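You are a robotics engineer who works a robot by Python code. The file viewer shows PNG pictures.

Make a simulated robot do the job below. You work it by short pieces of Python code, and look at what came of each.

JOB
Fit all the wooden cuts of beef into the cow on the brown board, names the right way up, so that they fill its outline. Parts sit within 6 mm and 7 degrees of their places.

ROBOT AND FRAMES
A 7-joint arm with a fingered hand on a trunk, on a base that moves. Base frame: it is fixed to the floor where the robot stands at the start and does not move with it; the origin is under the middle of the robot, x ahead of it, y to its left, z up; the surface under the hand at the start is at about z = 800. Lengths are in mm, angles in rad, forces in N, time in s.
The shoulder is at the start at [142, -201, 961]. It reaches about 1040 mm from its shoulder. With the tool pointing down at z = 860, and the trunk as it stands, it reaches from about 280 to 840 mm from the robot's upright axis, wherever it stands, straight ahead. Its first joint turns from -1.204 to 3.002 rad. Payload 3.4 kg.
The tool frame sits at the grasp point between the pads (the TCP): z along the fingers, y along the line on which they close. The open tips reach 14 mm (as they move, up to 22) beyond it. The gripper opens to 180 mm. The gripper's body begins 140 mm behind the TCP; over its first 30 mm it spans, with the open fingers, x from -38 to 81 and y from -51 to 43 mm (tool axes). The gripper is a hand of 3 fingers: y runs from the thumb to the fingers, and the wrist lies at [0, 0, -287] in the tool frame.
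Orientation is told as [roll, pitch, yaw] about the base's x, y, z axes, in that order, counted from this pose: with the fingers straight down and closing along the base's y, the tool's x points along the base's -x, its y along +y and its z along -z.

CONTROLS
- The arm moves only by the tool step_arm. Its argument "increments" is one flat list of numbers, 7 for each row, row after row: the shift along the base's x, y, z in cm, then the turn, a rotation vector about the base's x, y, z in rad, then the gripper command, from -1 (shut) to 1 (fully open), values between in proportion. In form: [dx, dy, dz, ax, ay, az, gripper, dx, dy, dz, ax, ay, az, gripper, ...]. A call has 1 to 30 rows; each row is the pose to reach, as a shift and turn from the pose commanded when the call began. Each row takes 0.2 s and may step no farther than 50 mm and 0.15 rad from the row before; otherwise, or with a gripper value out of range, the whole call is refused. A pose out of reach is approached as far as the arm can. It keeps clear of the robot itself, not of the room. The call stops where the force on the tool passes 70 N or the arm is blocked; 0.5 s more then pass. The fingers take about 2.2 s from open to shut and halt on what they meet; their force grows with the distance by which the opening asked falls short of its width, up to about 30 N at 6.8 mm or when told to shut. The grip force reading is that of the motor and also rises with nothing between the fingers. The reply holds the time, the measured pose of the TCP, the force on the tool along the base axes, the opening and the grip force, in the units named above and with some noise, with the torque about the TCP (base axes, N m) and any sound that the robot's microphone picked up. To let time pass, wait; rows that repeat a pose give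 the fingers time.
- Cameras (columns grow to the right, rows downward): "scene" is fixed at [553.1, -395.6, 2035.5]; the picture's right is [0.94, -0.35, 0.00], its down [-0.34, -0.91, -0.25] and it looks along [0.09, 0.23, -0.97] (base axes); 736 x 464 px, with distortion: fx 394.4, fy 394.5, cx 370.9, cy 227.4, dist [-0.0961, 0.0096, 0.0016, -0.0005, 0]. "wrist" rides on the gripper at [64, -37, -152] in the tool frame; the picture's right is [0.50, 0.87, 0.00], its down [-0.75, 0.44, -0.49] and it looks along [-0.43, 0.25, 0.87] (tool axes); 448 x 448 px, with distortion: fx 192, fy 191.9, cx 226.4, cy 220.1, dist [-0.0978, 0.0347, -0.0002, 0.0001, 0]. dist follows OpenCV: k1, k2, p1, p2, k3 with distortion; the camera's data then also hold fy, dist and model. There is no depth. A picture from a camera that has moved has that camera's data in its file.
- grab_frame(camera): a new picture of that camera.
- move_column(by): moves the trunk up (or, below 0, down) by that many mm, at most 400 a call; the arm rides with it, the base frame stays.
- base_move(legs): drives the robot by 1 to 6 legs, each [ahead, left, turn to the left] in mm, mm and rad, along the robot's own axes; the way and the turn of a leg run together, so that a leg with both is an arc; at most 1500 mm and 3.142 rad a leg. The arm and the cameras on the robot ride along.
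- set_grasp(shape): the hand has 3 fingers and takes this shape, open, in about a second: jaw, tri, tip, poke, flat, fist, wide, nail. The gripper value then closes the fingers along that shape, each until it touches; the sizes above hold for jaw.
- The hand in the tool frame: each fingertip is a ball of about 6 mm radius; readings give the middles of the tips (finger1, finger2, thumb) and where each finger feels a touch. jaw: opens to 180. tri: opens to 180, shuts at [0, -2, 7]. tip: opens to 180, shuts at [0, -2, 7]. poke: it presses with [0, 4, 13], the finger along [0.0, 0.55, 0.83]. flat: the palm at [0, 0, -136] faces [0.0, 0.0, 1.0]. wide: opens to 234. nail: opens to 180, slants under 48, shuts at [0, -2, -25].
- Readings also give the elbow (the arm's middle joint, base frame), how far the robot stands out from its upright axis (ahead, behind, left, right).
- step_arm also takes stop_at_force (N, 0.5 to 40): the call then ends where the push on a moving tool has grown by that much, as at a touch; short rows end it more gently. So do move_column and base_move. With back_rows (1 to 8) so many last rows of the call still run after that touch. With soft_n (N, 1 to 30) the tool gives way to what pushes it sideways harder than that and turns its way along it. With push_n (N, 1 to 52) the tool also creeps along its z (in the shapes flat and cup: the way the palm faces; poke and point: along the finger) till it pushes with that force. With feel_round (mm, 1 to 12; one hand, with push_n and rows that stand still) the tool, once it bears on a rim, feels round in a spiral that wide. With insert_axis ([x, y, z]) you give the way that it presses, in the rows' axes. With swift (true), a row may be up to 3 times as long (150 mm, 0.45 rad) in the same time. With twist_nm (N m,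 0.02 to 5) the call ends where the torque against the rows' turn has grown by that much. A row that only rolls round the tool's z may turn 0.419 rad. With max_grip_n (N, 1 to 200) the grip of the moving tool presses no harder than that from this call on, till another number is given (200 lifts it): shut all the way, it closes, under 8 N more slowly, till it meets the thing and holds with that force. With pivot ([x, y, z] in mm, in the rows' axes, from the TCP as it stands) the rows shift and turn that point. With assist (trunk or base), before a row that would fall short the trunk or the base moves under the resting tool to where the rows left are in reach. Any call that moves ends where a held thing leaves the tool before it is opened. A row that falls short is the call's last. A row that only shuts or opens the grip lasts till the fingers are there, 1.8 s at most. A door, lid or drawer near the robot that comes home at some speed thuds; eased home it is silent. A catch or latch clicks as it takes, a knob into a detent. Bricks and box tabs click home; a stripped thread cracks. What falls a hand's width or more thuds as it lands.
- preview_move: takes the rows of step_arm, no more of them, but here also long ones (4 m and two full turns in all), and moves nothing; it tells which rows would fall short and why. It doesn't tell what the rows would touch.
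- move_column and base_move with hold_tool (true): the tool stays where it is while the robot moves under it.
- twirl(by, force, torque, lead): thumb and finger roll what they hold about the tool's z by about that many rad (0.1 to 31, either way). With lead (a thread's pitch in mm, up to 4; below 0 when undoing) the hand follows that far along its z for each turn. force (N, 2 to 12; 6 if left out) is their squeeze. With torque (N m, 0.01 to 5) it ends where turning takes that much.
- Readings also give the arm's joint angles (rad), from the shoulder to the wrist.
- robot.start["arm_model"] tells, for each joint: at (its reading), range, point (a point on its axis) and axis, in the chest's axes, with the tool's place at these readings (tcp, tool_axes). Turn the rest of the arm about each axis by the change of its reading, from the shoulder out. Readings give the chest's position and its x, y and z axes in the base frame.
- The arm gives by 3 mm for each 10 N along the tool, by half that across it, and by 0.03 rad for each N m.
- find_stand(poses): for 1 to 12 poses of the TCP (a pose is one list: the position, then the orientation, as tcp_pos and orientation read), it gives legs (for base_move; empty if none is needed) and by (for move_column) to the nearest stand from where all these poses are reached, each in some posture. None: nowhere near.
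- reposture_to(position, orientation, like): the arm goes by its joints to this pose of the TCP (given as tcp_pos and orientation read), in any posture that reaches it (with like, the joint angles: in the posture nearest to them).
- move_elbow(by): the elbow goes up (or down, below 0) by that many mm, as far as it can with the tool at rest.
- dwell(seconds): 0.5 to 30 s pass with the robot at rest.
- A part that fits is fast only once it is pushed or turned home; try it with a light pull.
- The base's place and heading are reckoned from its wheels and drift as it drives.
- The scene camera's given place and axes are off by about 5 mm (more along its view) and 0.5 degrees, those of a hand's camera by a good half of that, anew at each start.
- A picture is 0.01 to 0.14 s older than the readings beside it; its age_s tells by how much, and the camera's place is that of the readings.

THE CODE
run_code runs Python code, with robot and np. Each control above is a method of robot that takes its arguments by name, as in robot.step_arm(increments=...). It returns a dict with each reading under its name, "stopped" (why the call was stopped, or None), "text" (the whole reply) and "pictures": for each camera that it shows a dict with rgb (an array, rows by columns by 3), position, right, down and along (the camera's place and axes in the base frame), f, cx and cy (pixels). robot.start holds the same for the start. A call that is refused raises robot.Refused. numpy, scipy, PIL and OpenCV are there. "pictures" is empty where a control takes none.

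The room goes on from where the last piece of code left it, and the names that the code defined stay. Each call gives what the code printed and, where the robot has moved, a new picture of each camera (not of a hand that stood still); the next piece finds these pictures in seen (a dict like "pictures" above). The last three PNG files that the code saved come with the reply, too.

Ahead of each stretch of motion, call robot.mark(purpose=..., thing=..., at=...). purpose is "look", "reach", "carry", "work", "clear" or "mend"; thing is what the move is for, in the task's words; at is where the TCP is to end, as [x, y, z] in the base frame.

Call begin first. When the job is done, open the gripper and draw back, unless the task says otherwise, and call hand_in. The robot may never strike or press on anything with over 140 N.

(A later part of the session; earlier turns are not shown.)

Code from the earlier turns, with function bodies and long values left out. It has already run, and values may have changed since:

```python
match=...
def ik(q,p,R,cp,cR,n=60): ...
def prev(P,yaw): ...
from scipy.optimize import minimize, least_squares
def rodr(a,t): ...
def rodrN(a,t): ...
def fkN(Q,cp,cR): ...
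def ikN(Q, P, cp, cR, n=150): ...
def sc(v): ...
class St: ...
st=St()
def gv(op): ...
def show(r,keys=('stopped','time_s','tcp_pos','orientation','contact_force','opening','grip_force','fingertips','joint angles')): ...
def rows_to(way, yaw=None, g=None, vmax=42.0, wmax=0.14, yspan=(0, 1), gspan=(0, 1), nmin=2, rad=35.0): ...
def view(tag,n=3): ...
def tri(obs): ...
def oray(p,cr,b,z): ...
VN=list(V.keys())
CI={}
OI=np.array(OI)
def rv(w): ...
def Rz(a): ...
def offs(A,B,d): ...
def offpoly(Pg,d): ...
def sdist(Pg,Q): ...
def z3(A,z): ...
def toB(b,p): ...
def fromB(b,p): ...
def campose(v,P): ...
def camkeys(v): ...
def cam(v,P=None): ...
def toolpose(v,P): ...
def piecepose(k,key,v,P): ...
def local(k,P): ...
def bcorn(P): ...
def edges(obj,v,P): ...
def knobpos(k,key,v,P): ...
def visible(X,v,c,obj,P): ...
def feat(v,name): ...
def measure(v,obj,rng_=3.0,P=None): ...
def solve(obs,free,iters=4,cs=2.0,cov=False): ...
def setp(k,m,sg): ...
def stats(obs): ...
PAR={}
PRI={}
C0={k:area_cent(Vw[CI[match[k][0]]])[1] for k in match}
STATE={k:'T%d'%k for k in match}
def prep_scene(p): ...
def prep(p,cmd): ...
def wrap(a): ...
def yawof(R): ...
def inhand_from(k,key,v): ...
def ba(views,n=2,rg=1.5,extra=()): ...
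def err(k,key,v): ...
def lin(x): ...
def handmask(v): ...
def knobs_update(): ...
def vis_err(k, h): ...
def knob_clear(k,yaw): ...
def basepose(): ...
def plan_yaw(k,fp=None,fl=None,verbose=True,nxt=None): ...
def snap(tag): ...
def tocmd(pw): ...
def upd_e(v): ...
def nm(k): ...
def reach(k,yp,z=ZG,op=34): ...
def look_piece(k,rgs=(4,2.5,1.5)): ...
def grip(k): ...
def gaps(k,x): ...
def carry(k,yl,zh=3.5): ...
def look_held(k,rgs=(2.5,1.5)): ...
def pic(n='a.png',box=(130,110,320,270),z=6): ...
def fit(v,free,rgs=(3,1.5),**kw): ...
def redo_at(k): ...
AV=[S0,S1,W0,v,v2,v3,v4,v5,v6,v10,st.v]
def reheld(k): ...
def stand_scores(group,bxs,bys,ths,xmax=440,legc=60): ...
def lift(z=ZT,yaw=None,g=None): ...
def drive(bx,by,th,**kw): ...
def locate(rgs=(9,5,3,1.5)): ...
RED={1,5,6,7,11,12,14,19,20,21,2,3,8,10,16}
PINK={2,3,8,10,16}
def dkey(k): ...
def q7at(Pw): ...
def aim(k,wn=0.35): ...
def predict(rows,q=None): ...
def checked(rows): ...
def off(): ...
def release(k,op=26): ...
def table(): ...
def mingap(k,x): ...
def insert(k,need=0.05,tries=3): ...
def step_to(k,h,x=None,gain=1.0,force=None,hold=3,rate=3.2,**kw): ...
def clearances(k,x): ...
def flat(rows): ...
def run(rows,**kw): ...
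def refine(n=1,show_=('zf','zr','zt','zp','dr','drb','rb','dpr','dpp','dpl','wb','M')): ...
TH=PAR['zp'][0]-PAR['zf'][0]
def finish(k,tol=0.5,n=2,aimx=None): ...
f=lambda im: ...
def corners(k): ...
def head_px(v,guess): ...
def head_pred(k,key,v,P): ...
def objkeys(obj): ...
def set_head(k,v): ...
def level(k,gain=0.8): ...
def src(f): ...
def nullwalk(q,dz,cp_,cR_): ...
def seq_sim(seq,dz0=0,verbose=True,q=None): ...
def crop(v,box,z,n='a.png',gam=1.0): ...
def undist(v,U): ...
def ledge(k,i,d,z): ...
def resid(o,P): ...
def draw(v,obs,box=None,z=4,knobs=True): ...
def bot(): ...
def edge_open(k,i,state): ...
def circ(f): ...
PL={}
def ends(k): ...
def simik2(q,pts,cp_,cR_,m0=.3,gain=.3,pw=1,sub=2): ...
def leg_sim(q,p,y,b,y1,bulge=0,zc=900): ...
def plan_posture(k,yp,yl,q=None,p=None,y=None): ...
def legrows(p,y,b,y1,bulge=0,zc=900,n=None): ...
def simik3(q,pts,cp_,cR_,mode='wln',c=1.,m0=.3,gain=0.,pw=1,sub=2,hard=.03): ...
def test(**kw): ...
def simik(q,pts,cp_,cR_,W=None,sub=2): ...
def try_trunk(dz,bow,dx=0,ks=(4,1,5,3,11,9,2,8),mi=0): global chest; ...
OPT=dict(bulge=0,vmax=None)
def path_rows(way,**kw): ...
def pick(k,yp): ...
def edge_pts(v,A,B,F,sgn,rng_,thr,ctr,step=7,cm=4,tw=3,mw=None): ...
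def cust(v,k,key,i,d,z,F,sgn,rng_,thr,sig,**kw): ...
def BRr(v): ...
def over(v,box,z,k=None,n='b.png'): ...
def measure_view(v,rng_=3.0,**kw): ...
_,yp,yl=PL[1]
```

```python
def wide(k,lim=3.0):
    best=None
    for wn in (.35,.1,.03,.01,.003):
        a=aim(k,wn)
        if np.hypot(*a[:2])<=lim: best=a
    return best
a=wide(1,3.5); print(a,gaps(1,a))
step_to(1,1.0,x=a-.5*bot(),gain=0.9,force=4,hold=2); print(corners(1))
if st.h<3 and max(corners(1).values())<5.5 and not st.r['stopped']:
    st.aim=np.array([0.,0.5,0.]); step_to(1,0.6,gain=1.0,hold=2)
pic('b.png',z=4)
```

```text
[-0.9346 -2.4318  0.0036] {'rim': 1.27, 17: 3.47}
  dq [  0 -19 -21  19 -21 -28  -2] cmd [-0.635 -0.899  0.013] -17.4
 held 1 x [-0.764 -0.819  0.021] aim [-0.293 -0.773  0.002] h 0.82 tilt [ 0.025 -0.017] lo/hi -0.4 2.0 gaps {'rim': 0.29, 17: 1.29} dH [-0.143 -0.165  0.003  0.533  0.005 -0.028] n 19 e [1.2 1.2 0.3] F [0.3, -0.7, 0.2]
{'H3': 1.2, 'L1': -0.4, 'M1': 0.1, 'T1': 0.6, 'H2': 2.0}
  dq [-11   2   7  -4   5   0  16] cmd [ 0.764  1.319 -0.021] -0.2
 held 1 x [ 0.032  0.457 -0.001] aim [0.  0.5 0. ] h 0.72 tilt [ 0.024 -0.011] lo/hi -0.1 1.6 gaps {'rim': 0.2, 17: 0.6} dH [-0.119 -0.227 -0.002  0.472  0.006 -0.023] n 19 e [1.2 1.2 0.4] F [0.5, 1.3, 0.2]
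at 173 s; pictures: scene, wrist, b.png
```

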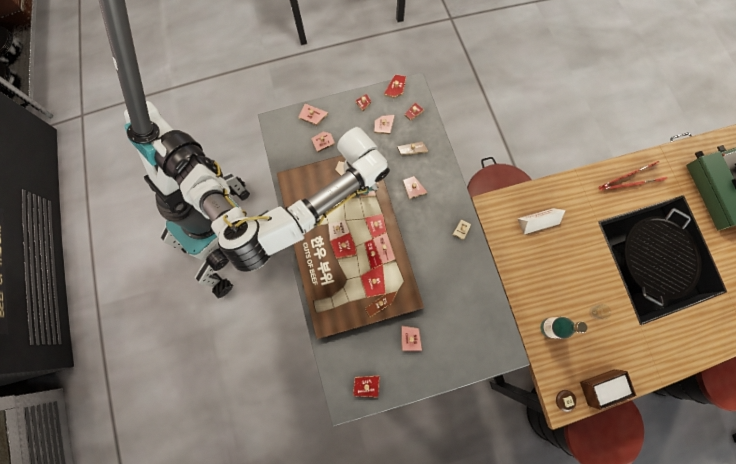

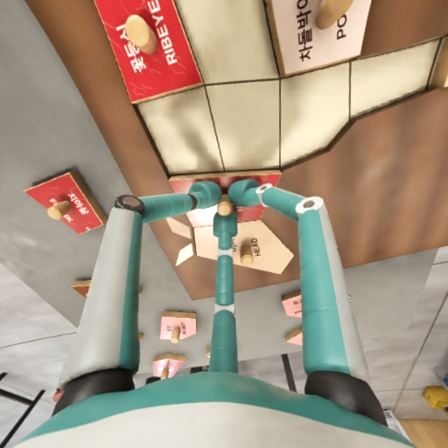

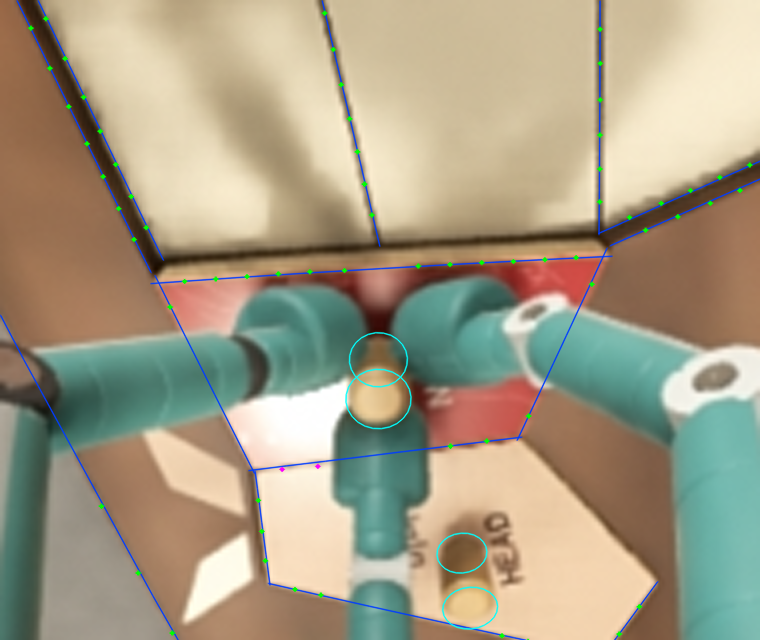

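```python
v=release(1); AV.append(st.v); table()
yp,yl=plan_yaw(5); plan_posture(5,yp,yl); print(local(5,PAR).round(1),[VN[i] for i in CI[match[5][0]]],wide(5),gaps(5,wide(5)))
OPT.update(bulge=0,vmax=None); pick(5,yp)
```

```text
placed 1 [ 0.476  0.738 -0.007] gaps {'rim': -0.09, 17: -0.04} nb {'P17': [0.021, -0.263, -0.002]} (79, 0.16) e [ 1.9  1.2 -0.2] t 174.3
{1: [0.476, 0.738, -0.007], 4: [-0.245, 0.516, -0.003], 10: [0.121, -0.13, 0.003], 12: [-0.247, 0.616, -0.001], 14: [0.942, -0.321, 0.001], 17: [-0.385, 0.094, -0.005], 18: [-0.602, -0.08, 0.01], 19: [0.023, 0.476, 0.008], 21: [-0.044, -0.096, 0.003], 15: [1.125, 0.706, 0.007]}
piece 5 hind shank yaw now 0.70 pick -0.06 place 2.88 vis 0.40 clear 80.3 q7 2.4 -1.7 margins [0.21 0.22] [0.1 0.1]
   5 pick  [-0.47  2.45  0.72  1.23 -0.96  1.45  2.33] end 0.12 j2 path 0.03 j2 elbow [ 547.   82. 1147.] minz 1147 step 0.24
   5 place [ 1.57  2.34 -1.15  1.44 -1.3   1.71 -1.69] end 0.22 j2 path 0.03 j6 elbow [ 147. -181. 1079.] minz 1042 step 0.46
[[-23.6  13.9]
 [-26.2 -21.8]
 [ 24.2 -19.4]
 [ 21.7  28.8]] ['G1', 'G2', 'K2', 'K1'] [ 1.2861  0.2458 -0.003 ] {'rim': 0.62}
  pred q [-0.41  2.49  0.59  1.24 -0.87  1.4   2.3 ] margin 0.08 j2 elbow [ 540.   90. 1164.] min z 1164.0 rows 13
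 at 5 off [1.25 1.74] z 828.7 moved [0.119 0.436 0.004] n 11 e [ 0.7 -0.1 -1.1] {'piece': (45, 0.11)} F [-0.5, -0.1, 0.0]
 grip 5 op 11.3 11.1 knob [ 0.86 -0.11] H [  1.067   0.223  -2.839 -20.948  -0.002  -0.015] turned 0.042 n 8 F [-0.7, 0.1, 0.0]
 fingers (array([-0.9,  0.7]), 10.7, array([105., 134., 121.])) [-0.431, 2.452, 0.667, 1.241, -0.925, 1.433, 2.32]
at 179 s; pictures: scene, wrist, b.png
```

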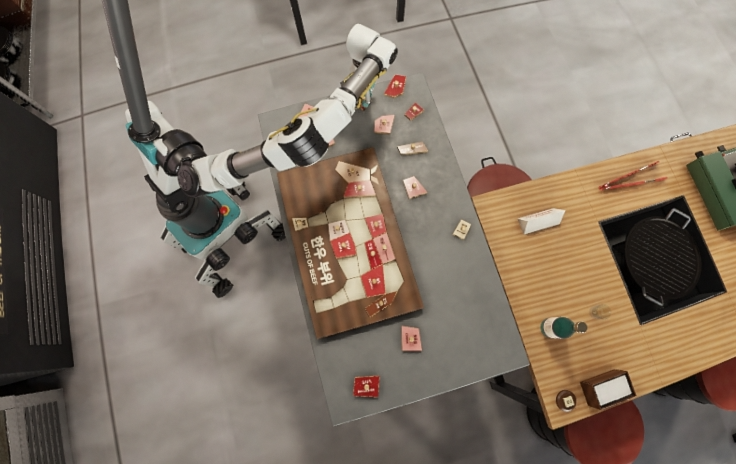

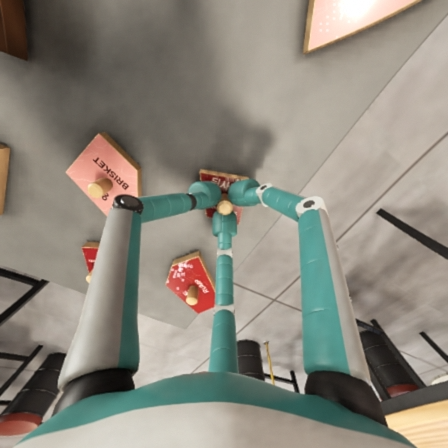

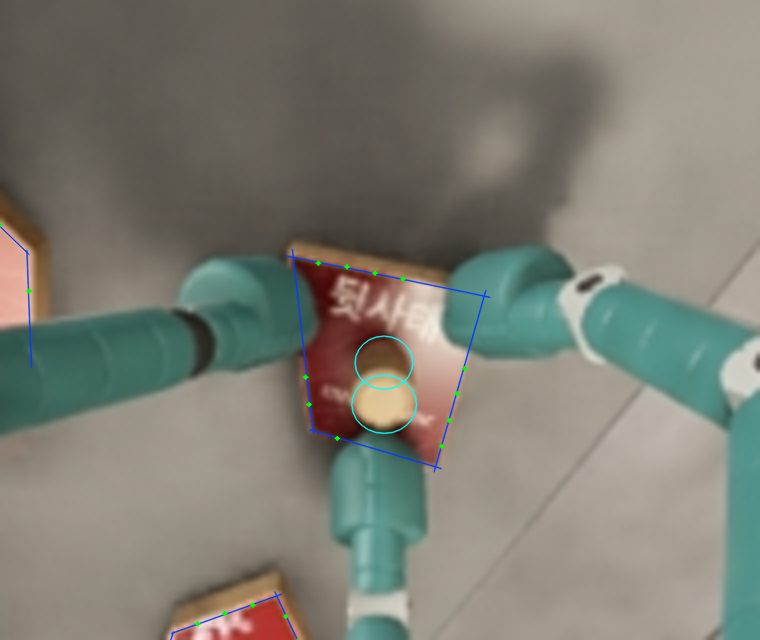

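```python
OPT.update(bulge=60,vmax=40); carry(5,yl,zh=5); AV.append(st.v); pic('a.png',z=5); print(corners(5),circ(st.r['fingertips']),st.r['joint angles'],st.v['st']); over(st.v,(165,120,285,240),7,5)
```

```text
pred q [ 1.53  2.35 -1.11  1.41 -1.28  1.73 -1.66] margin 0.22 j2 elbow [ 152. -176. 1088.] min z 1050.0 rows 26
 held 5 x [1.402 1.912 0.011] aim [ 0.466  0.089 -0.002] h 16.56 tilt [-0.007  0.012] lo/hi 16.1 17.0 gaps {'rim': -1.17} dH [ 0.279 -0.346  0.015 -0.013  0.009 -0.002] n 9 e [ 1.7  1.4 -1.4] F [0.8, -0.1, -0.3]
{'G1': 16.7, 'G2': 17.0, 'K2': 16.4, 'K1': 16.1} (array([-0.6,  0.5]), 10.5, array([108., 126., 125.])) [1.532, 2.349, -1.114, 1.443, -1.286, 1.717, -1.628] {'line': (18, 0.07), 'rimbot': (16, 0.34), 'rimwall': (2, 0.29), 'bout': (15, 0.43), 'piece': (106, 0.21), 'head': (3, 0.1)}
at 185 s; pictures: scene, wrist, a.png, b.png
```

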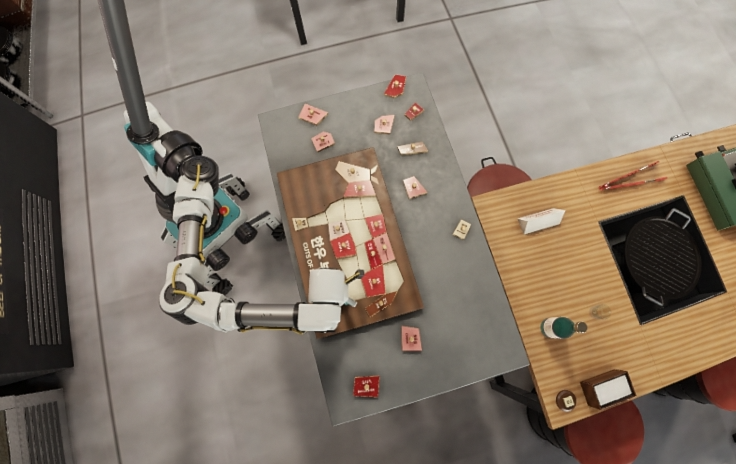

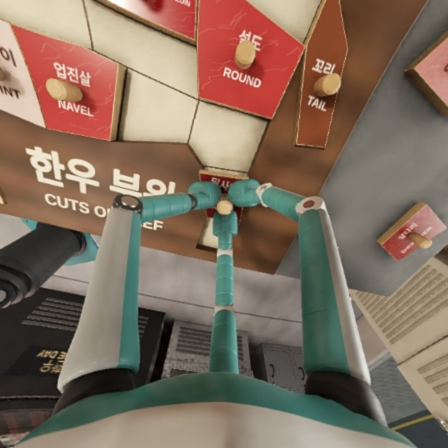

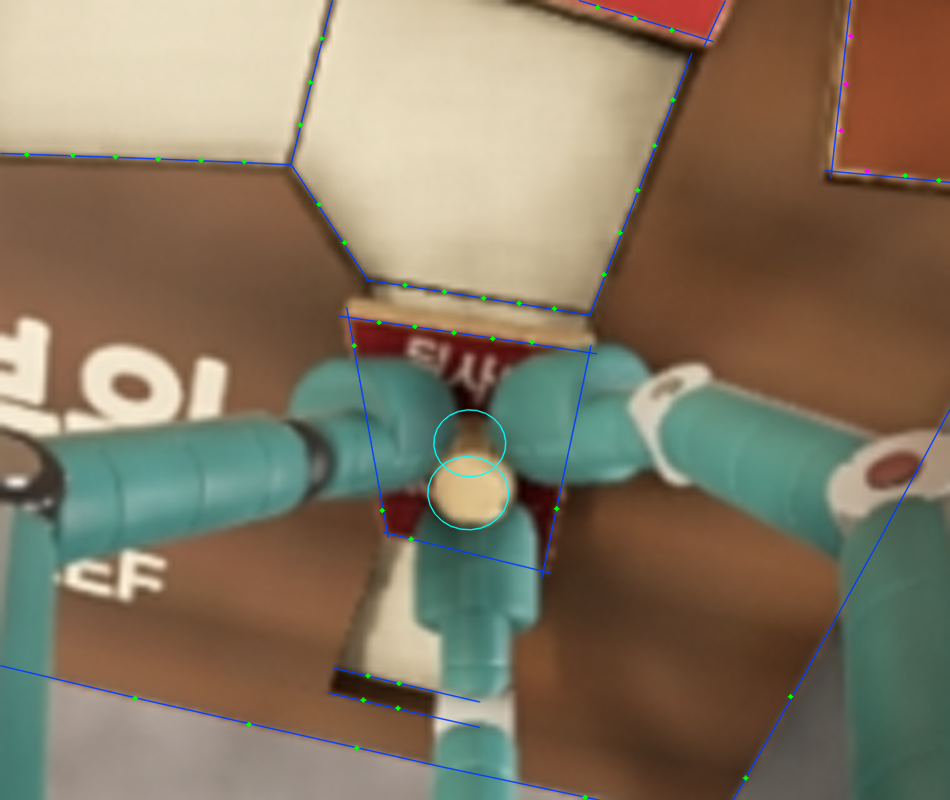

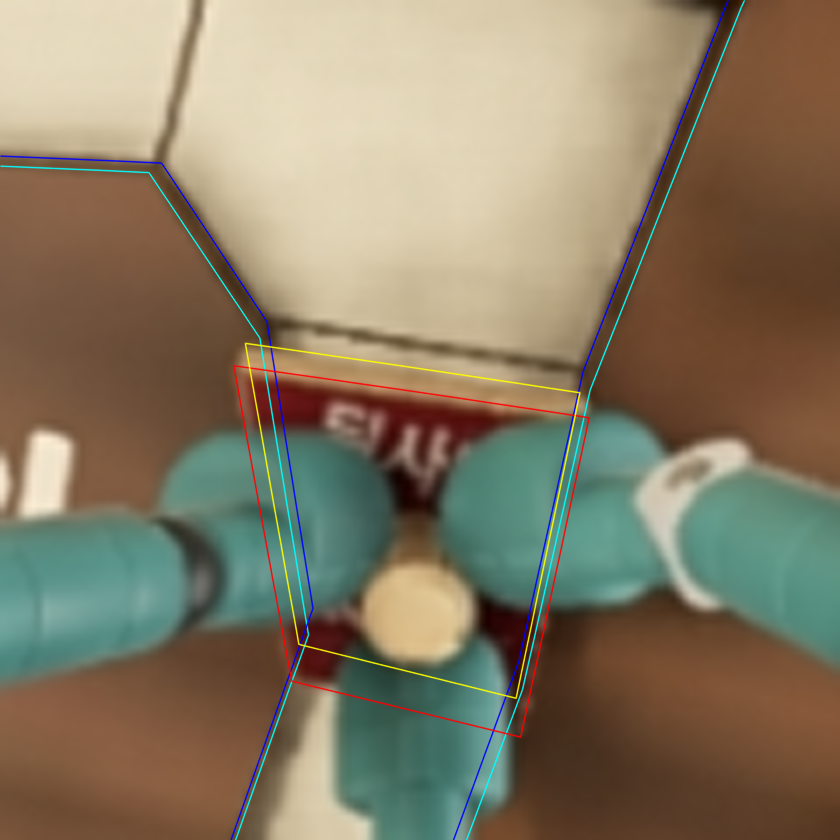

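```python
def best_entry(k,lim=4.0,wn=.02):
    def f(x):
        g=np.concatenate(list(clearances(k,np.r_[C0[k]+x[:2],x[2]/40]).values())+[np.array([9.])])
        return 0.15*np.log(np.exp(-np.minimum(g,4)/0.15).sum())+wn*(x@x)/2+5*max(0,np.hypot(*x[:2])-lim)**2
    res=min((minimize(f,np.array(x0,float),method='Nelder-Mead',options=dict(xatol=.02,fatol=1e-4,initial_simplex=np.array(x0)+np.r_[np.zeros((1,3)),np.eye(3)*.7])) for x0 in([0,0,0],[2,0,0],[-2,0,0],[0,2,0],[0,-2,0])),key=lambda r:r.fun); x=res.x
    return np.array([x[0],x[1],x[2]/40])
for lim in (2,4,6): a=best_entry(5,lim); print(a,gaps(5,a),clearances(5,np.r_[C0[5]+a[:2],a[2]]))
W=PAR['V'].reshape(-1,2); print({VN[i]:(W[i]-C0[5]).round(1).tolist() for i in OI if np.linalg.norm(W[i]-C0[5])<110})
```

```text
[ 1.9762  0.3703 -0.0011] {'rim': 0.75} {'rim': array([0.8016, 0.751 , 0.7954, 0.7475])}
[ 3.9425  0.7078 -0.0016] {'rim': 1.03} {'rim': array([1.0574, 1.2808, 1.8181, 1.0317])}
[ 5.9258  0.9483 -0.0077] {'rim': 1.32} {'rim': array([1.3547, 1.5892, 3.2097, 1.3243])}
{'B4': [41.1, 47.2], 'K1': [21.7, 28.8], 'G1': [-23.6, 13.9], 'G4': [-79.2, 21.6], 'G3': [-82.1, -17.8], 'G2': [-26.2, -21.8], 'K2': [24.2, -19.4], 'L5': [78.0, -25.3], 'Q3': [61.6, -53.9], 'Q2': [66.1, -84.5]}
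at 185 s; pictures: none, as the robot has not moved
```

```python
def enter(k,a,home,two=False,force=4):
    st.aim=np.array(a,float)
    if two:
        step_to(k,TH+0.8,x=st.aim,gain=0.85,hold=2); step_to(k,1.0,x=st.aim-.5*bot(),gain=0.85,force=force,hold=2)
    else: step_to(k,1.0,x=st.aim-.5*bot(),gain=0.85,force=force,hold=2)
    print(corners(k))
    if st.h<3.2 and max(corners(k).values())<5.5 and not st.r['stopped']:
        st.aim=np.array(home,float); step_to(k,0.6,gain=1.0,hold=2); return True
    return False
enter(5,best_entry(5,5),[0.3,0,0]); pic('b.png',z=4)
```

```text
dq [ 30 -14 -29   4 -23 -12  14] cmd [ 3.064 -0.882 -0.013] -15.6
 held 5 x [3.885 0.143 0.003] aim [ 4.934  0.83  -0.005] h 2.31 tilt [-0.004  0.014] lo/hi 1.9 2.8 gaps {'rim': 0.37} dH [ 0.281 -0.369  0.016 -0.009  0.006 -0.003] n 9 e [ 1.1  0.5 -0.1] F [-0.1, -0.2, -0.9]
{'G1': 2.6, 'G2': 2.8, 'K2': 2.1, 'K1': 1.9}
  dq [ 5  7 -7  7  0 -3 -2] cmd [-3.585 -0.143 -0.003] -1.7
 held 5 x [ 1.264 -0.153  0.009] aim [0.3 0.  0. ] h 0.23 tilt [-0.007  0.012] lo/hi -0.2 0.7 gaps {'rim': 0.06} dH [ 0.289 -0.487  0.022 -0.065  0.008 -0.001] n 9 e [ 2.   0.2 -0.4] F [0.4, 0.7, -0.8]
at 187 s; pictures: scene, wrist, b.png
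```

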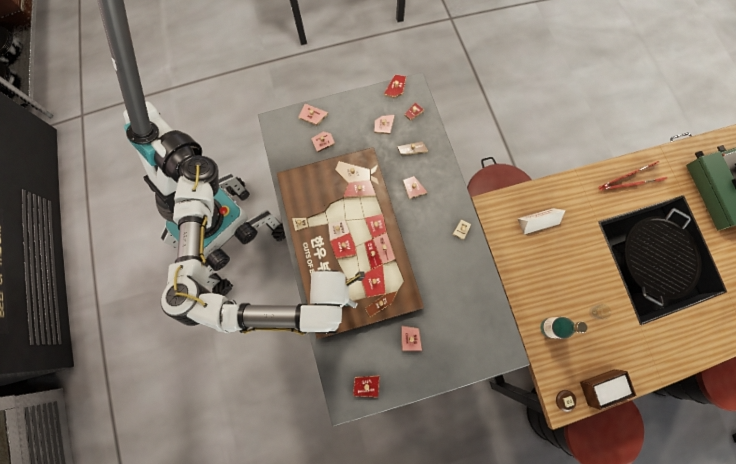

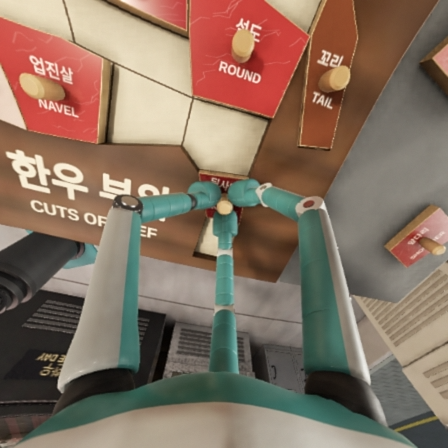

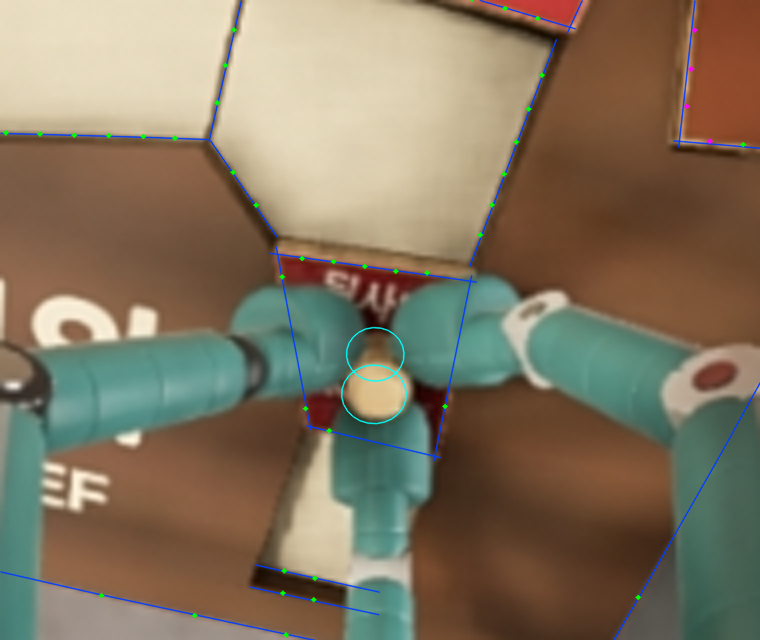

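```python
v=release(5); AV.append(st.v); table()
def flatcheck(k,views):
    """6-DOF fit of a placed piece in the given views: returns corner heights"""
    out=[]
    for v in views:
        v2=dict(v); v2['state']=dict(v['state']); key='Fx%d'%k; P=PAR[STATE[k]]; setp(key,[*P,PAR['zp'][0],0,0],[2,2,.04,3,.06,.06]); v2['state'][k]=key
        try:
            ob=[o for o in measure_view(v2,2.0) if o['obj'][1:2]==(k,)]; solve(ob,[key],4); R,t=piecepose(k,key,v2,PAR); L=z3(local(k,PAR),0)@R.T+t; out.append(((L[:,2]-PAR['zp'][0]).round(1),(PAR[key][:3]-np.r_[C0[k],0]).round(3),sum(len(o['i']) for o in ob)))
        except Exception as e: out.append(repr(e))
    return out
print(flatcheck(15,AV[-2:]),[VN[i] for i in CI[match[15][0]]],[ (k,PAR[k].round(2)) for k in PAR if k[0]=='F' and k[1]!='x'][-1:])
crop(st.v,(270,0,380,165),5,'a.png')
yp,yl=plan_yaw(3); plan_posture(3,yp,yl); a=best_entry(3,3); print(a,gaps(3,a))
```

```text
placed 5 [ 1.203 -0.237  0.001] gaps {'rim': 0.19} nb {} (91, 0.19) e [ 1.9  0.1 -0.2] t 188.6
{1: [0.476, 0.738, -0.007], 4: [-0.245, 0.516, -0.003], 5: [1.203, -0.237, 0.001], 10: [0.121, -0.13, 0.003], 12: [-0.247, 0.616, -0.001], 14: [0.942, -0.321, 0.001], 17: [-0.385, 0.094, -0.005], 18: [-0.602, -0.08, 0.01], 19: [0.023, 0.476, 0.008], 21: [-0.044, -0.096, 0.003], 15: [1.125, 0.706, 0.007]}
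[(array([ 0.6, -0.7, -2. , -0.9,  0.6]), array([1.507, 0.238, 0.019]), 21), (array([ 1. , -0.2, -1.5, -0.4,  1.1]), array([1.443, 0.478, 0.02 ]), 21)] ['T7', 'Q3', 'Q2', 'Q1', 'T6'] [('F5_162', array([785.22, 344.47,  -2.89, 809.05,  -0.  ,  -0.  ]))]
piece 3 knuckle yaw now 2.82 pick 2.44 place 3.84 vis 0.34 clear 20.0 q7 0.15 -2.63 margins [0.51 0.31] [0.  0.1]
   3 pick  [ 0.18  2.27  0.22  1.97 -0.97  1.28  0.05] end 0.30 j2 path 0.20 j2 elbow [ 421.  -45. 1207.] minz 1082 step 0.17
   3 place [ 1.46  2.24 -1.09  1.37 -1.27  1.68 -2.6 ] end 0.32 j2 path 0.09 j6 elbow [ 191. -186. 1088.] minz 1061 step 0.32
[1.089  0.4176 0.0009] {'rim': 0.93, 5: 0.82, 14: 0.78}
at 189 s; pictures: scene, wrist, a.png
```

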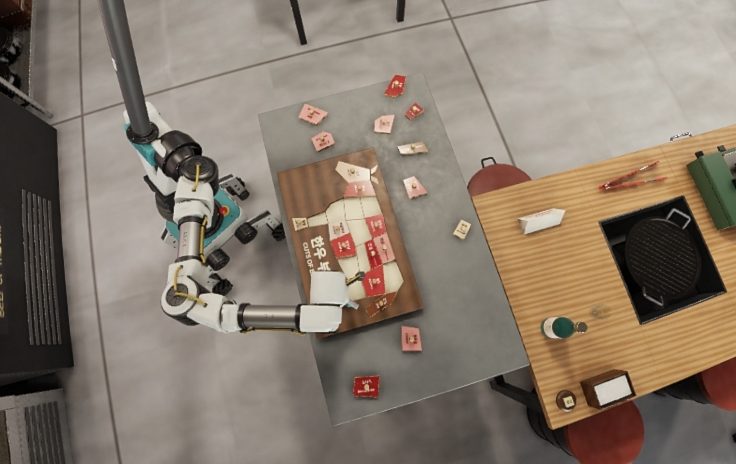

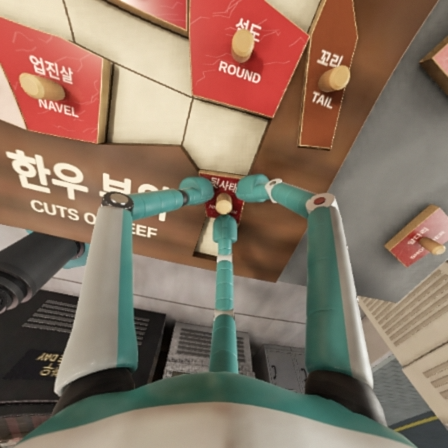

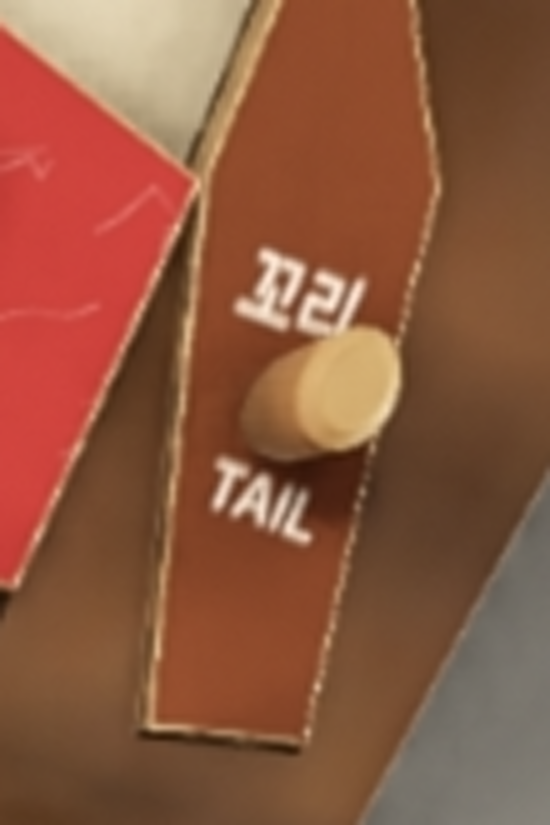

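```python
import itertools
def order_gaps(order,homes={}):
    keep=dict(STATE); out=[]
    try:
        for k in order:
            a=best_entry(k,4); out.append((k,a[:2].round(1).tolist(),min(gaps(k,a).values()))); key='Ps%d'%k; PAR[key]=np.r_[C0[k],0]+np.array(homes.get(k,[0,0,0])); STATE[k]=key
    finally:
        for k in order: PAR.pop('Ps%d'%k,None)
        STATE.clear(); STATE.update(keep)
    return out
for o in [(3,11,9,2),(9,11,3,2),(9,3,11,2),(2,9,11,3),(9,2,11,3),(11,3,9,2)]: print(order_gaps(o,{3:[.7,0,0]}))
print(order_gaps((7,8,6,13,16,20)));print(order_gaps((2,7,8,20,16)));print(order_gaps((2,7,8,16,20)))
```

```text
[(3, [1.1, 0.4], 0.78), (11, [1.1, 0.2], 1.01), (9, [0.7, 2.6], 0.78), (2, [-0.2, 0.7], 0.71)]
[(9, [1.0, 3.9], 1.56), (11, [0.2, 0.3], 0.74), (3, [1.1, 0.1], 0.69), (2, [-0.2, 0.7], 0.71)]
[(9, [1.0, 3.9], 1.56), (3, [1.1, 0.2], 0.73), (11, [0.2, 0.3], 0.74), (2, [-0.2, 0.7], 0.71)]
[(2, [-0.2, 0.5], 0.71), (9, [-0.0, -0.3], 0.75), (11, [0.2, 0.3], 0.74), (3, [1.1, 0.1], 0.69)]
[(9, [1.0, 3.9], 1.56), (2, [-0.2, 0.7], 0.71), (11, [0.2, 0.3], 0.74), (3, [1.1, 0.1], 0.69)]
[(11, [1.3, -0.1], 1.26), (3, [1.1, 0.1], 0.68), (9, [0.7, 2.6], 0.78), (2, [-0.2, 0.7], 0.71)]
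[(7, [4.0, -0.1], 0.91), (8, [3.9, -1.1], 1.82), (6, [0.4, 0.4], 0.11), (13, [0.4, -0.0], 0.48), (16, [-3.9, 0.9], 1.36), (20, [-0.5, -2.6], 1.04)]
[(2, [-0.2, 0.5], 0.71), (7, [4.0, -0.1], 0.91), (8, [4.0, -0.4], 1.3), (20, [1.2, 0.3], 1.01), (16, [-0.2, 0.6], 0.65)]
[(2, [-0.2, 0.5], 0.71), (7, [4.0, -0.1], 0.91), (8, [4.0, -0.4], 1.3), (16, [-3.0, 1.2], 1.13), (20, [0.1, 0.1], 0.72)]
at 189 s; pictures: none, as the robot has not moved
```

```python
def fetch(k,yp,yl,b1=0,b2=60,vmax=40,zh=5):
    OPT.update(bulge=b1,vmax=None); pick(k,yp)
    if circ(st.r['fingertips'])[2].max()>148: print('UNEVEN GRIP'); return
    OPT.update(bulge=b2,vmax=vmax); carry(k,yl,zh=zh); AV.append(st.v); pic('a.png',z=5); print(corners(k),circ(st.r['fingertips']),st.r['joint angles'],st.v['st'])
fetch(3,yp,yl)
```

```text
pred q [ 0.19  2.28  0.2   1.97 -0.96  1.27  0.04] margin 0.29 j2 elbow [ 420.  -43. 1211.] min z 1083.0 rows 17
 at 3 off [1.03 2.67] z 829.1 moved [-0.154  0.333 -0.001] n 15 e [ 0.8 -2.3 -0.7] {'bout': (12, 0.17), 'piece': (33, 0.09), 'head': (1, 0.55)} F [0.1, -0.8, 0.1]
 grip 3 op 11.5 11.2 knob [-0.47 -1.13] H [ -0.539  -1.365   2.419 -20.413   0.     -0.009] turned -0.02 n 15 F [-0.2, -0.3, 0.0]
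 fingers (array([ 0. , -0.5]), 10.2, array([120., 104., 135.])) [0.206, 2.286, 0.18, 1.976, -0.949, 1.251, 0.024]
  pred q [ 1.41  2.24 -1.06  1.33 -1.23  1.69 -2.65] margin 0.32 j6 elbow [ 198. -179. 1101.] min z 1081.0 rows 20
 held 3 x [2.64  2.527 0.025] aim [0.987 0.33  0.001] h 17.76 tilt [0.016 0.012] lo/hi 16.9 18.5 gaps {'rim': 0.7, 5: 2.21, 14: -1.48} dH [-0.497  0.072  0.024 -0.068 -0.018  0.002] n 9 e [ 2.5  0.4 -0.2] F [0.4, 0.0, -0.4]
{'B4': 18.5, 'K1': 18.4, 'K2': 17.6, 'L5': 16.9, 'L4': 17.9} (array([ 0. , -0.5]), 10.2, array([120., 104., 135.])) [1.41, 2.25, -1.049, 1.349, -1.239, 1.689, -2.634] {'line': (10, 0.08), 'rimbot': (20, 0.15), 'rimwall': (12, 0.24), 'bout': (21, 0.31), 'piece': (106, 0.17), 'head': (2, 0.12)}
at 199 s; pictures: scene, wrist, b.png, a.png
```

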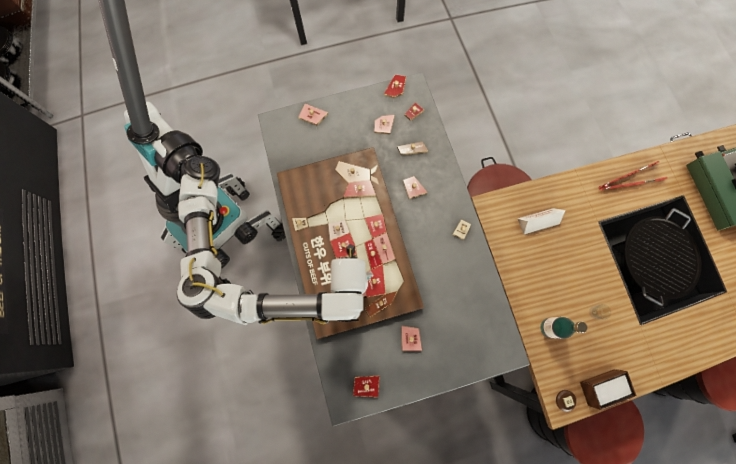

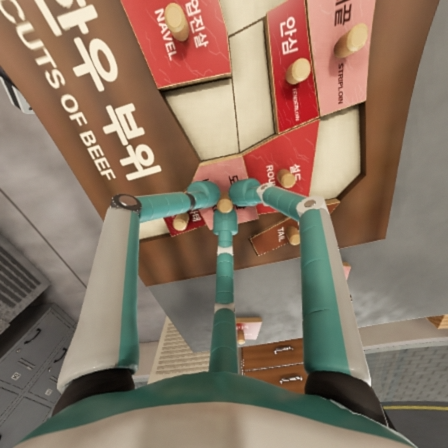

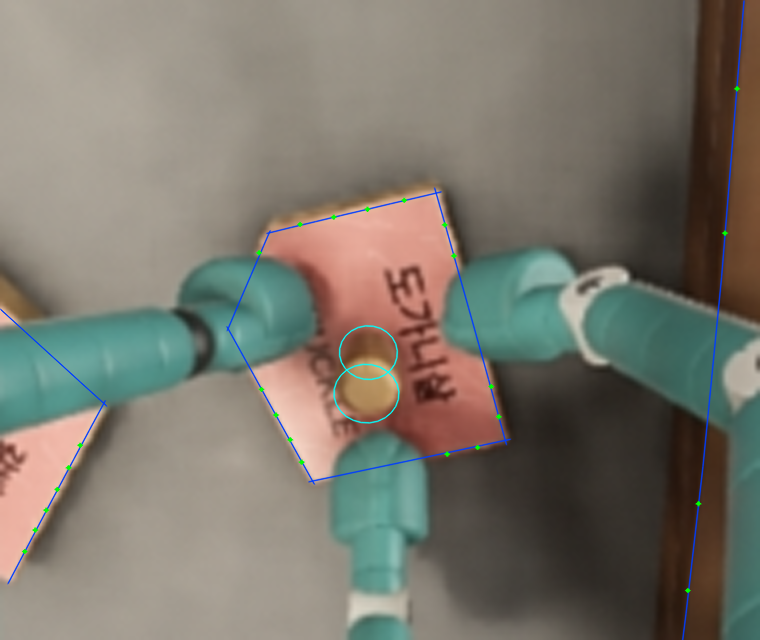

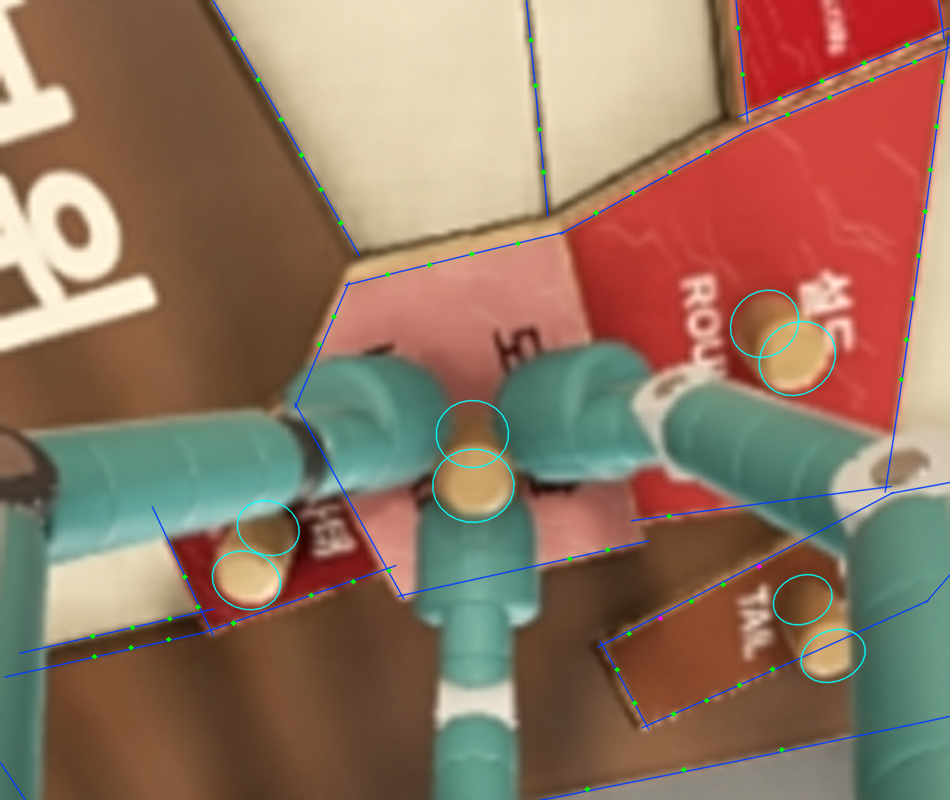

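```python
_mv4=measure_view
def edge_nb(k,i,state):
    ci=CI[match[k][0]]; a,b=ci[i],ci[(i+1)%len(ci)]
    for j,key in state.items():
        if j!=k and key[0]=='P' and a in CI[match[j][0]] and b in CI[match[j][0]]: return j
    return None
def measure_view(v,rng_=3.0,**kw):
    ob=_mv4(v,rng_,**kw)
    if v['kind']!='wrist': return ob
    for k,key in v['state'].items():
        if key[0]!='H' or k not in PINK: continue
        R,t=piecepose(k,key,v,PAR); cl=R.T@(campose(v,PAR)[1]-t); drop=[]
        if t[2]<PAR['zp'][0]+4: continue
        for i in range(len(local(k,PAR))):
            a,b,n=ledge(k,i,0,0); s=-(cl[:2]-a[:2])@n; j=edge_nb(k,i,v['state'])
            if s<12 and j in RED-PINK:
                drop.append(i); ob+=cust(v,k,key,i,PAR['dpl'][0],-TH*.7 if s>0 else 0,feat(v,'L'),1,min(rng_+.5,2.5),7,.35,step=5,cm=3,tw=2,mw=2)
        for o in list(ob):
            if o['obj']==('piece',k,key):
                kp=~np.isin(o['i'],drop)
                for f_ in('i','u','m','sig'): o[f_]=o[f_][kp]
                if not kp.any(): ob[:]=[x for x in ob if x is not o]
    return ob
def refit(k):
    key=STATE[k]; st.ob=fit(st.v,[key],(3,2,1.5)); reheld(k); e,w=err(k,key,st.v); st.w=w; print(w,corners(k),(PAR[key]-PRI[key][0]).round(3))
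    for o in st.ob:
        if o['obj'][1:2]==(k,): print(o['obj'][0],o['i'],(o['r']*o['sig']).round(1))
print(PINK); refit(3); pic('b.png',z=5)
```

```text
{16, 2, 3, 8, 10}
[2.6173 2.6345 0.0151] 18.003683043668843 {'rim': 0.51, 5: 2.53, 14: -1.11}
[0.0169 0.0234 0.0151] {'B4': 18.9, 'K1': 19.0, 'K2': 18.1, 'L5': 16.8, 'L4': 17.9} [-0.551 -0.025  0.014  0.172 -0.026 -0.006]
piece [0 0 2 2 4 4 4 4] [ 0.   0.5  0.  -0.1 -0.1  0.  -0.2 -0.1]
head [] [0.1 0.1]
head [1 1 1] [0.2 0.2 0.1]
head [3 3 3 3 3] [0.3 0.4 0.1 0.2 0.2]
at 199 s; pictures: b.png
```

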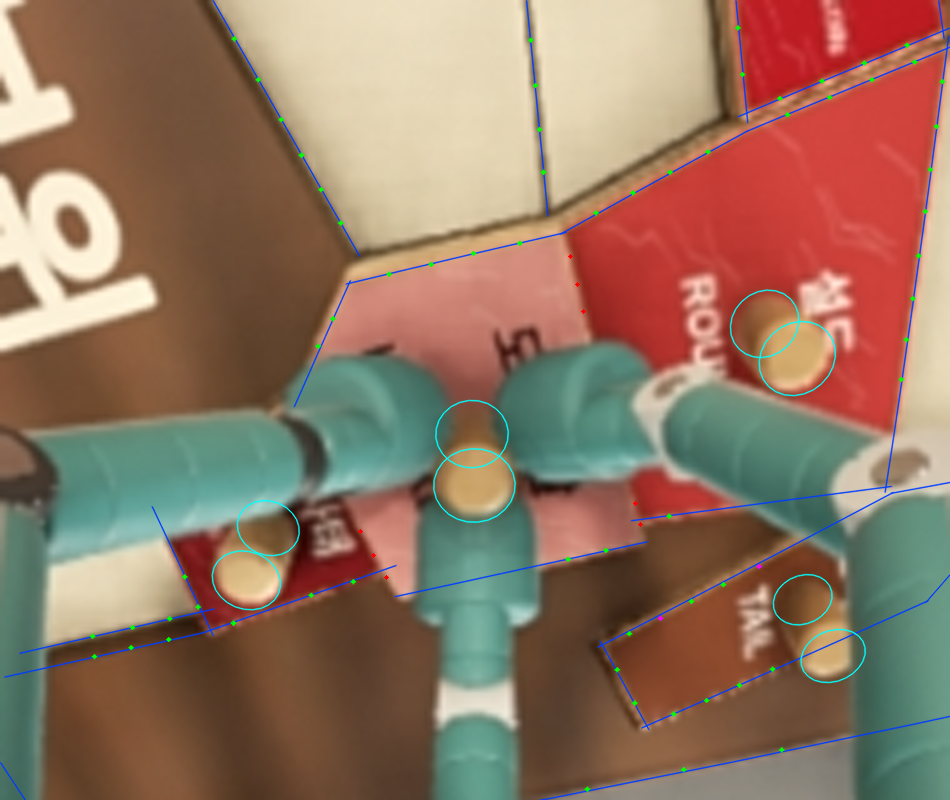

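```python
def line_up(k,a,h=None,gain=0.85):
    st.aim=np.array(a,float); step_to(k,TH+1.6 if h is None else h,x=st.aim-.5*bot(),gain=gain,hold=2); return mingap(k,st.x+.5*bot())
def down(k,force=4,h=1.0,gain=.7,rate=2.8):
    step_to(k,h,x=st.aim-.5*bot(),gain=gain,force=force,hold=2,rate=rate); c=corners(k); print(c); return st.h<3.2 and max(c.values())<5.5 and not st.r['stopped']
g=line_up(3,best_entry(3,3)); print(g)
if g>-0.1: print(down(3))
pic('b.png',z=4)
```

```text
dq [  4  -2 -14   0  -2  -7   4] cmd [-1.177 -1.972 -0.012] -4.2
 held 3 x [1.919 0.65  0.004] aim [1.089 0.418 0.001] h 13.35 tilt [0.017 0.025] lo/hi 12.1 14.4 gaps {'rim': 1.25, 5: 1.6, 14: -0.14} dH [-0.582 -0.019  0.012  0.233 -0.025 -0.006] n 8 e [ 2.9  0.4 -0.8] F [0.4, -0.8, -0.2]
0.015257557708472985
  dq [ 17   5 -33  19  -2 -24   5] cmd [-0.472 -0.236 -0.002] -12.3
 held 3 x [ 0.024  0.278 -0.   ] aim [1.089 0.418 0.001] h 1.23 tilt [0.021 0.009] lo/hi 0.3 2.1 gaps {'rim': 0.31, 5: -0.27, 14: 1.8} dH [-0.428  0.175  0.007 -0.172 -0.017  0.009] n 13 e [ 1.5  0.5 -0.1] F [-0.2, -0.9, -0.4]
{'B4': 2.1, 'K1': 1.9, 'K2': 0.8, 'L5': 0.3, 'L4': 1.6}
True
at 201 s; pictures: scene, wrist, b.png
```

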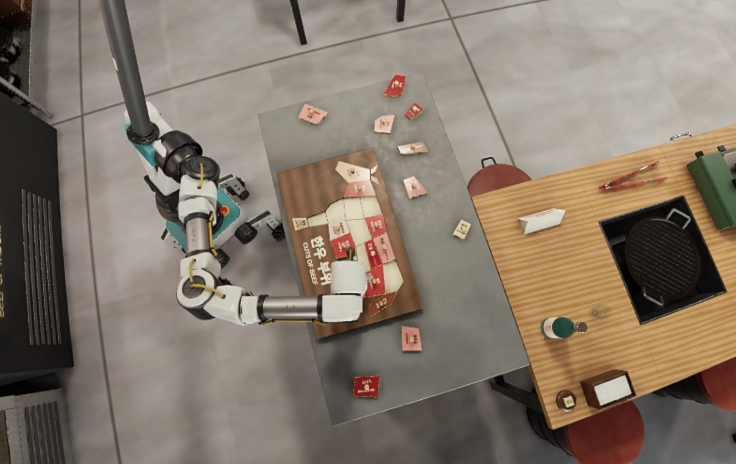

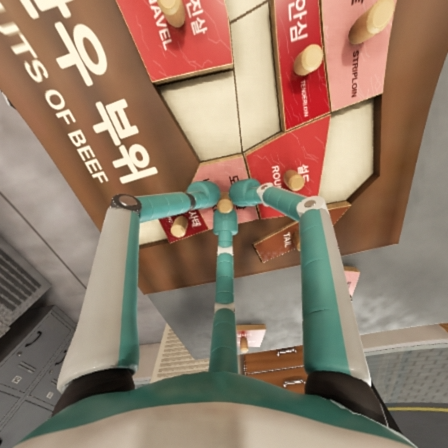

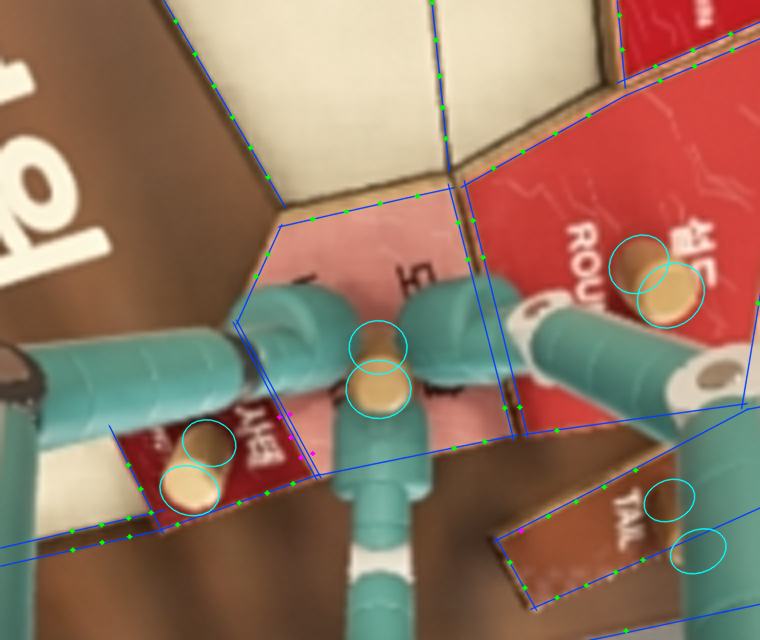

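```python
v=release(3); AV.append(st.v); table()
yp,yl=plan_yaw(11); plan_posture(11,yp,yl); fetch(11,yp,yl,b2=0)
```

```text
placed 3 [-0.234  0.31  -0.001] gaps {'rim': 0.11, 5: -0.06, 14: 1.89} nb {'P5': [-0.479, -0.044, -0.002], 'P14': [-0.2, 0.014, -0.001]} (114, 0.17) e [1.2 0.6 0.1] t 203.0
{1: [0.476, 0.738, -0.007], 3: [-0.234, 0.31, -0.001], 4: [-0.245, 0.516, -0.003], 5: [0.724, -0.281, -0.002], 10: [0.121, -0.13, 0.003], 12: [-0.247, 0.616, -0.001], 14: [0.742, -0.308, -0.0], 17: [-0.385, 0.094, -0.005], 18: [-0.602, -0.08, 0.01], 19: [0.023, 0.476, 0.008], 21: [-0.044, -0.096, 0.003], 15: [1.125, 0.706, 0.007]}
piece 11 flank yaw now 3.85 pick 4.15 place 0.87 vis 0.28 clear 22.2 q7 -2.57 0.55 margins [0.47 0.31] [0.  0.1]
   11 pick  [-0.11  2.12  0.11  0.97 -0.92  1.49 -2.58] end 0.42 j7 path 0.26 j6 elbow [ 474.  -61. 1130.] minz 1098 step 0.23
   11 place [ 1.18  2.36 -1.05  1.57 -1.05  1.48  0.48] end 0.21 j2 path 0.13 j2 elbow [ 195. -157. 1159.] minz 1134 step 0.15
  pred q [-0.11  2.11  0.14  0.97 -0.94  1.5  -2.58] margin 0.42 j7 elbow [ 474.  -64. 1126.] min z 1098.0 rows 14
 at 11 off [-0.58 -0.25] z 830.5 moved [ 0.267 -0.266 -0.002] n 17 e [2.  0.6 0.9] {'line': (14, 0.08), 'rimtop': (1, 0.57), 'bout': (13, 0.49), 'piece': (64, 0.15), 'head': (2, 0.31)} F [-0.3, -0.3, 0.0]
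 grip 11 op 12.0 10.8 knob [0.64 0.12] H [  0.132  -0.116  -0.842 -19.709  -0.004  -0.011] turned 0.03 n 15 F [0.0, -0.7, 0.5]
 fingers (array([-0.7, -0. ]), 10.4, array([117., 130., 113.])) [-0.099, 2.086, 0.171, 0.981, -0.977, 1.504, -2.559]
  pred q [ 1.18  2.35 -1.02  1.55 -1.05  1.53  0.51] margin 0.21 j2 elbow [ 199. -152. 1160.] min z 1127.0 rows 28
 held 11 x [-1.168 -1.4    0.038] aim [0.553 0.263 0.003] h 16.06 tilt [-0.04  -0.009] lo/hi 14.3 17.8 gaps {'rim': -2.35, 3: -1.43, 14: 1.38, 19: 2.23} dH [-0.23  -0.375  0.03  -0.117 -0.031  0.025] n 12 e [-0.3 -0.7 -1. ] F [-0.3, 0.0, -0.4]
{'B35': 14.3, 'B4': 17.3, 'L4': 17.8, 'L35': 15.3} (array([-0.7, -0.3]), 10.5, array([115., 121., 123.])) [1.152, 2.381, -1.042, 1.566, -1.018, 1.477, 0.487] {'line': (13, 0.09), 'rimtop': (4, 0.19), 'rimbot': (26, 0.43), 'rimwall': (21, 0.12), 'bout': (15, 0.91), 'piece': (156, 0.16), 'head': (2, 0.09)}
at 215 s; pictures: scene, wrist, b.png, a.png
```

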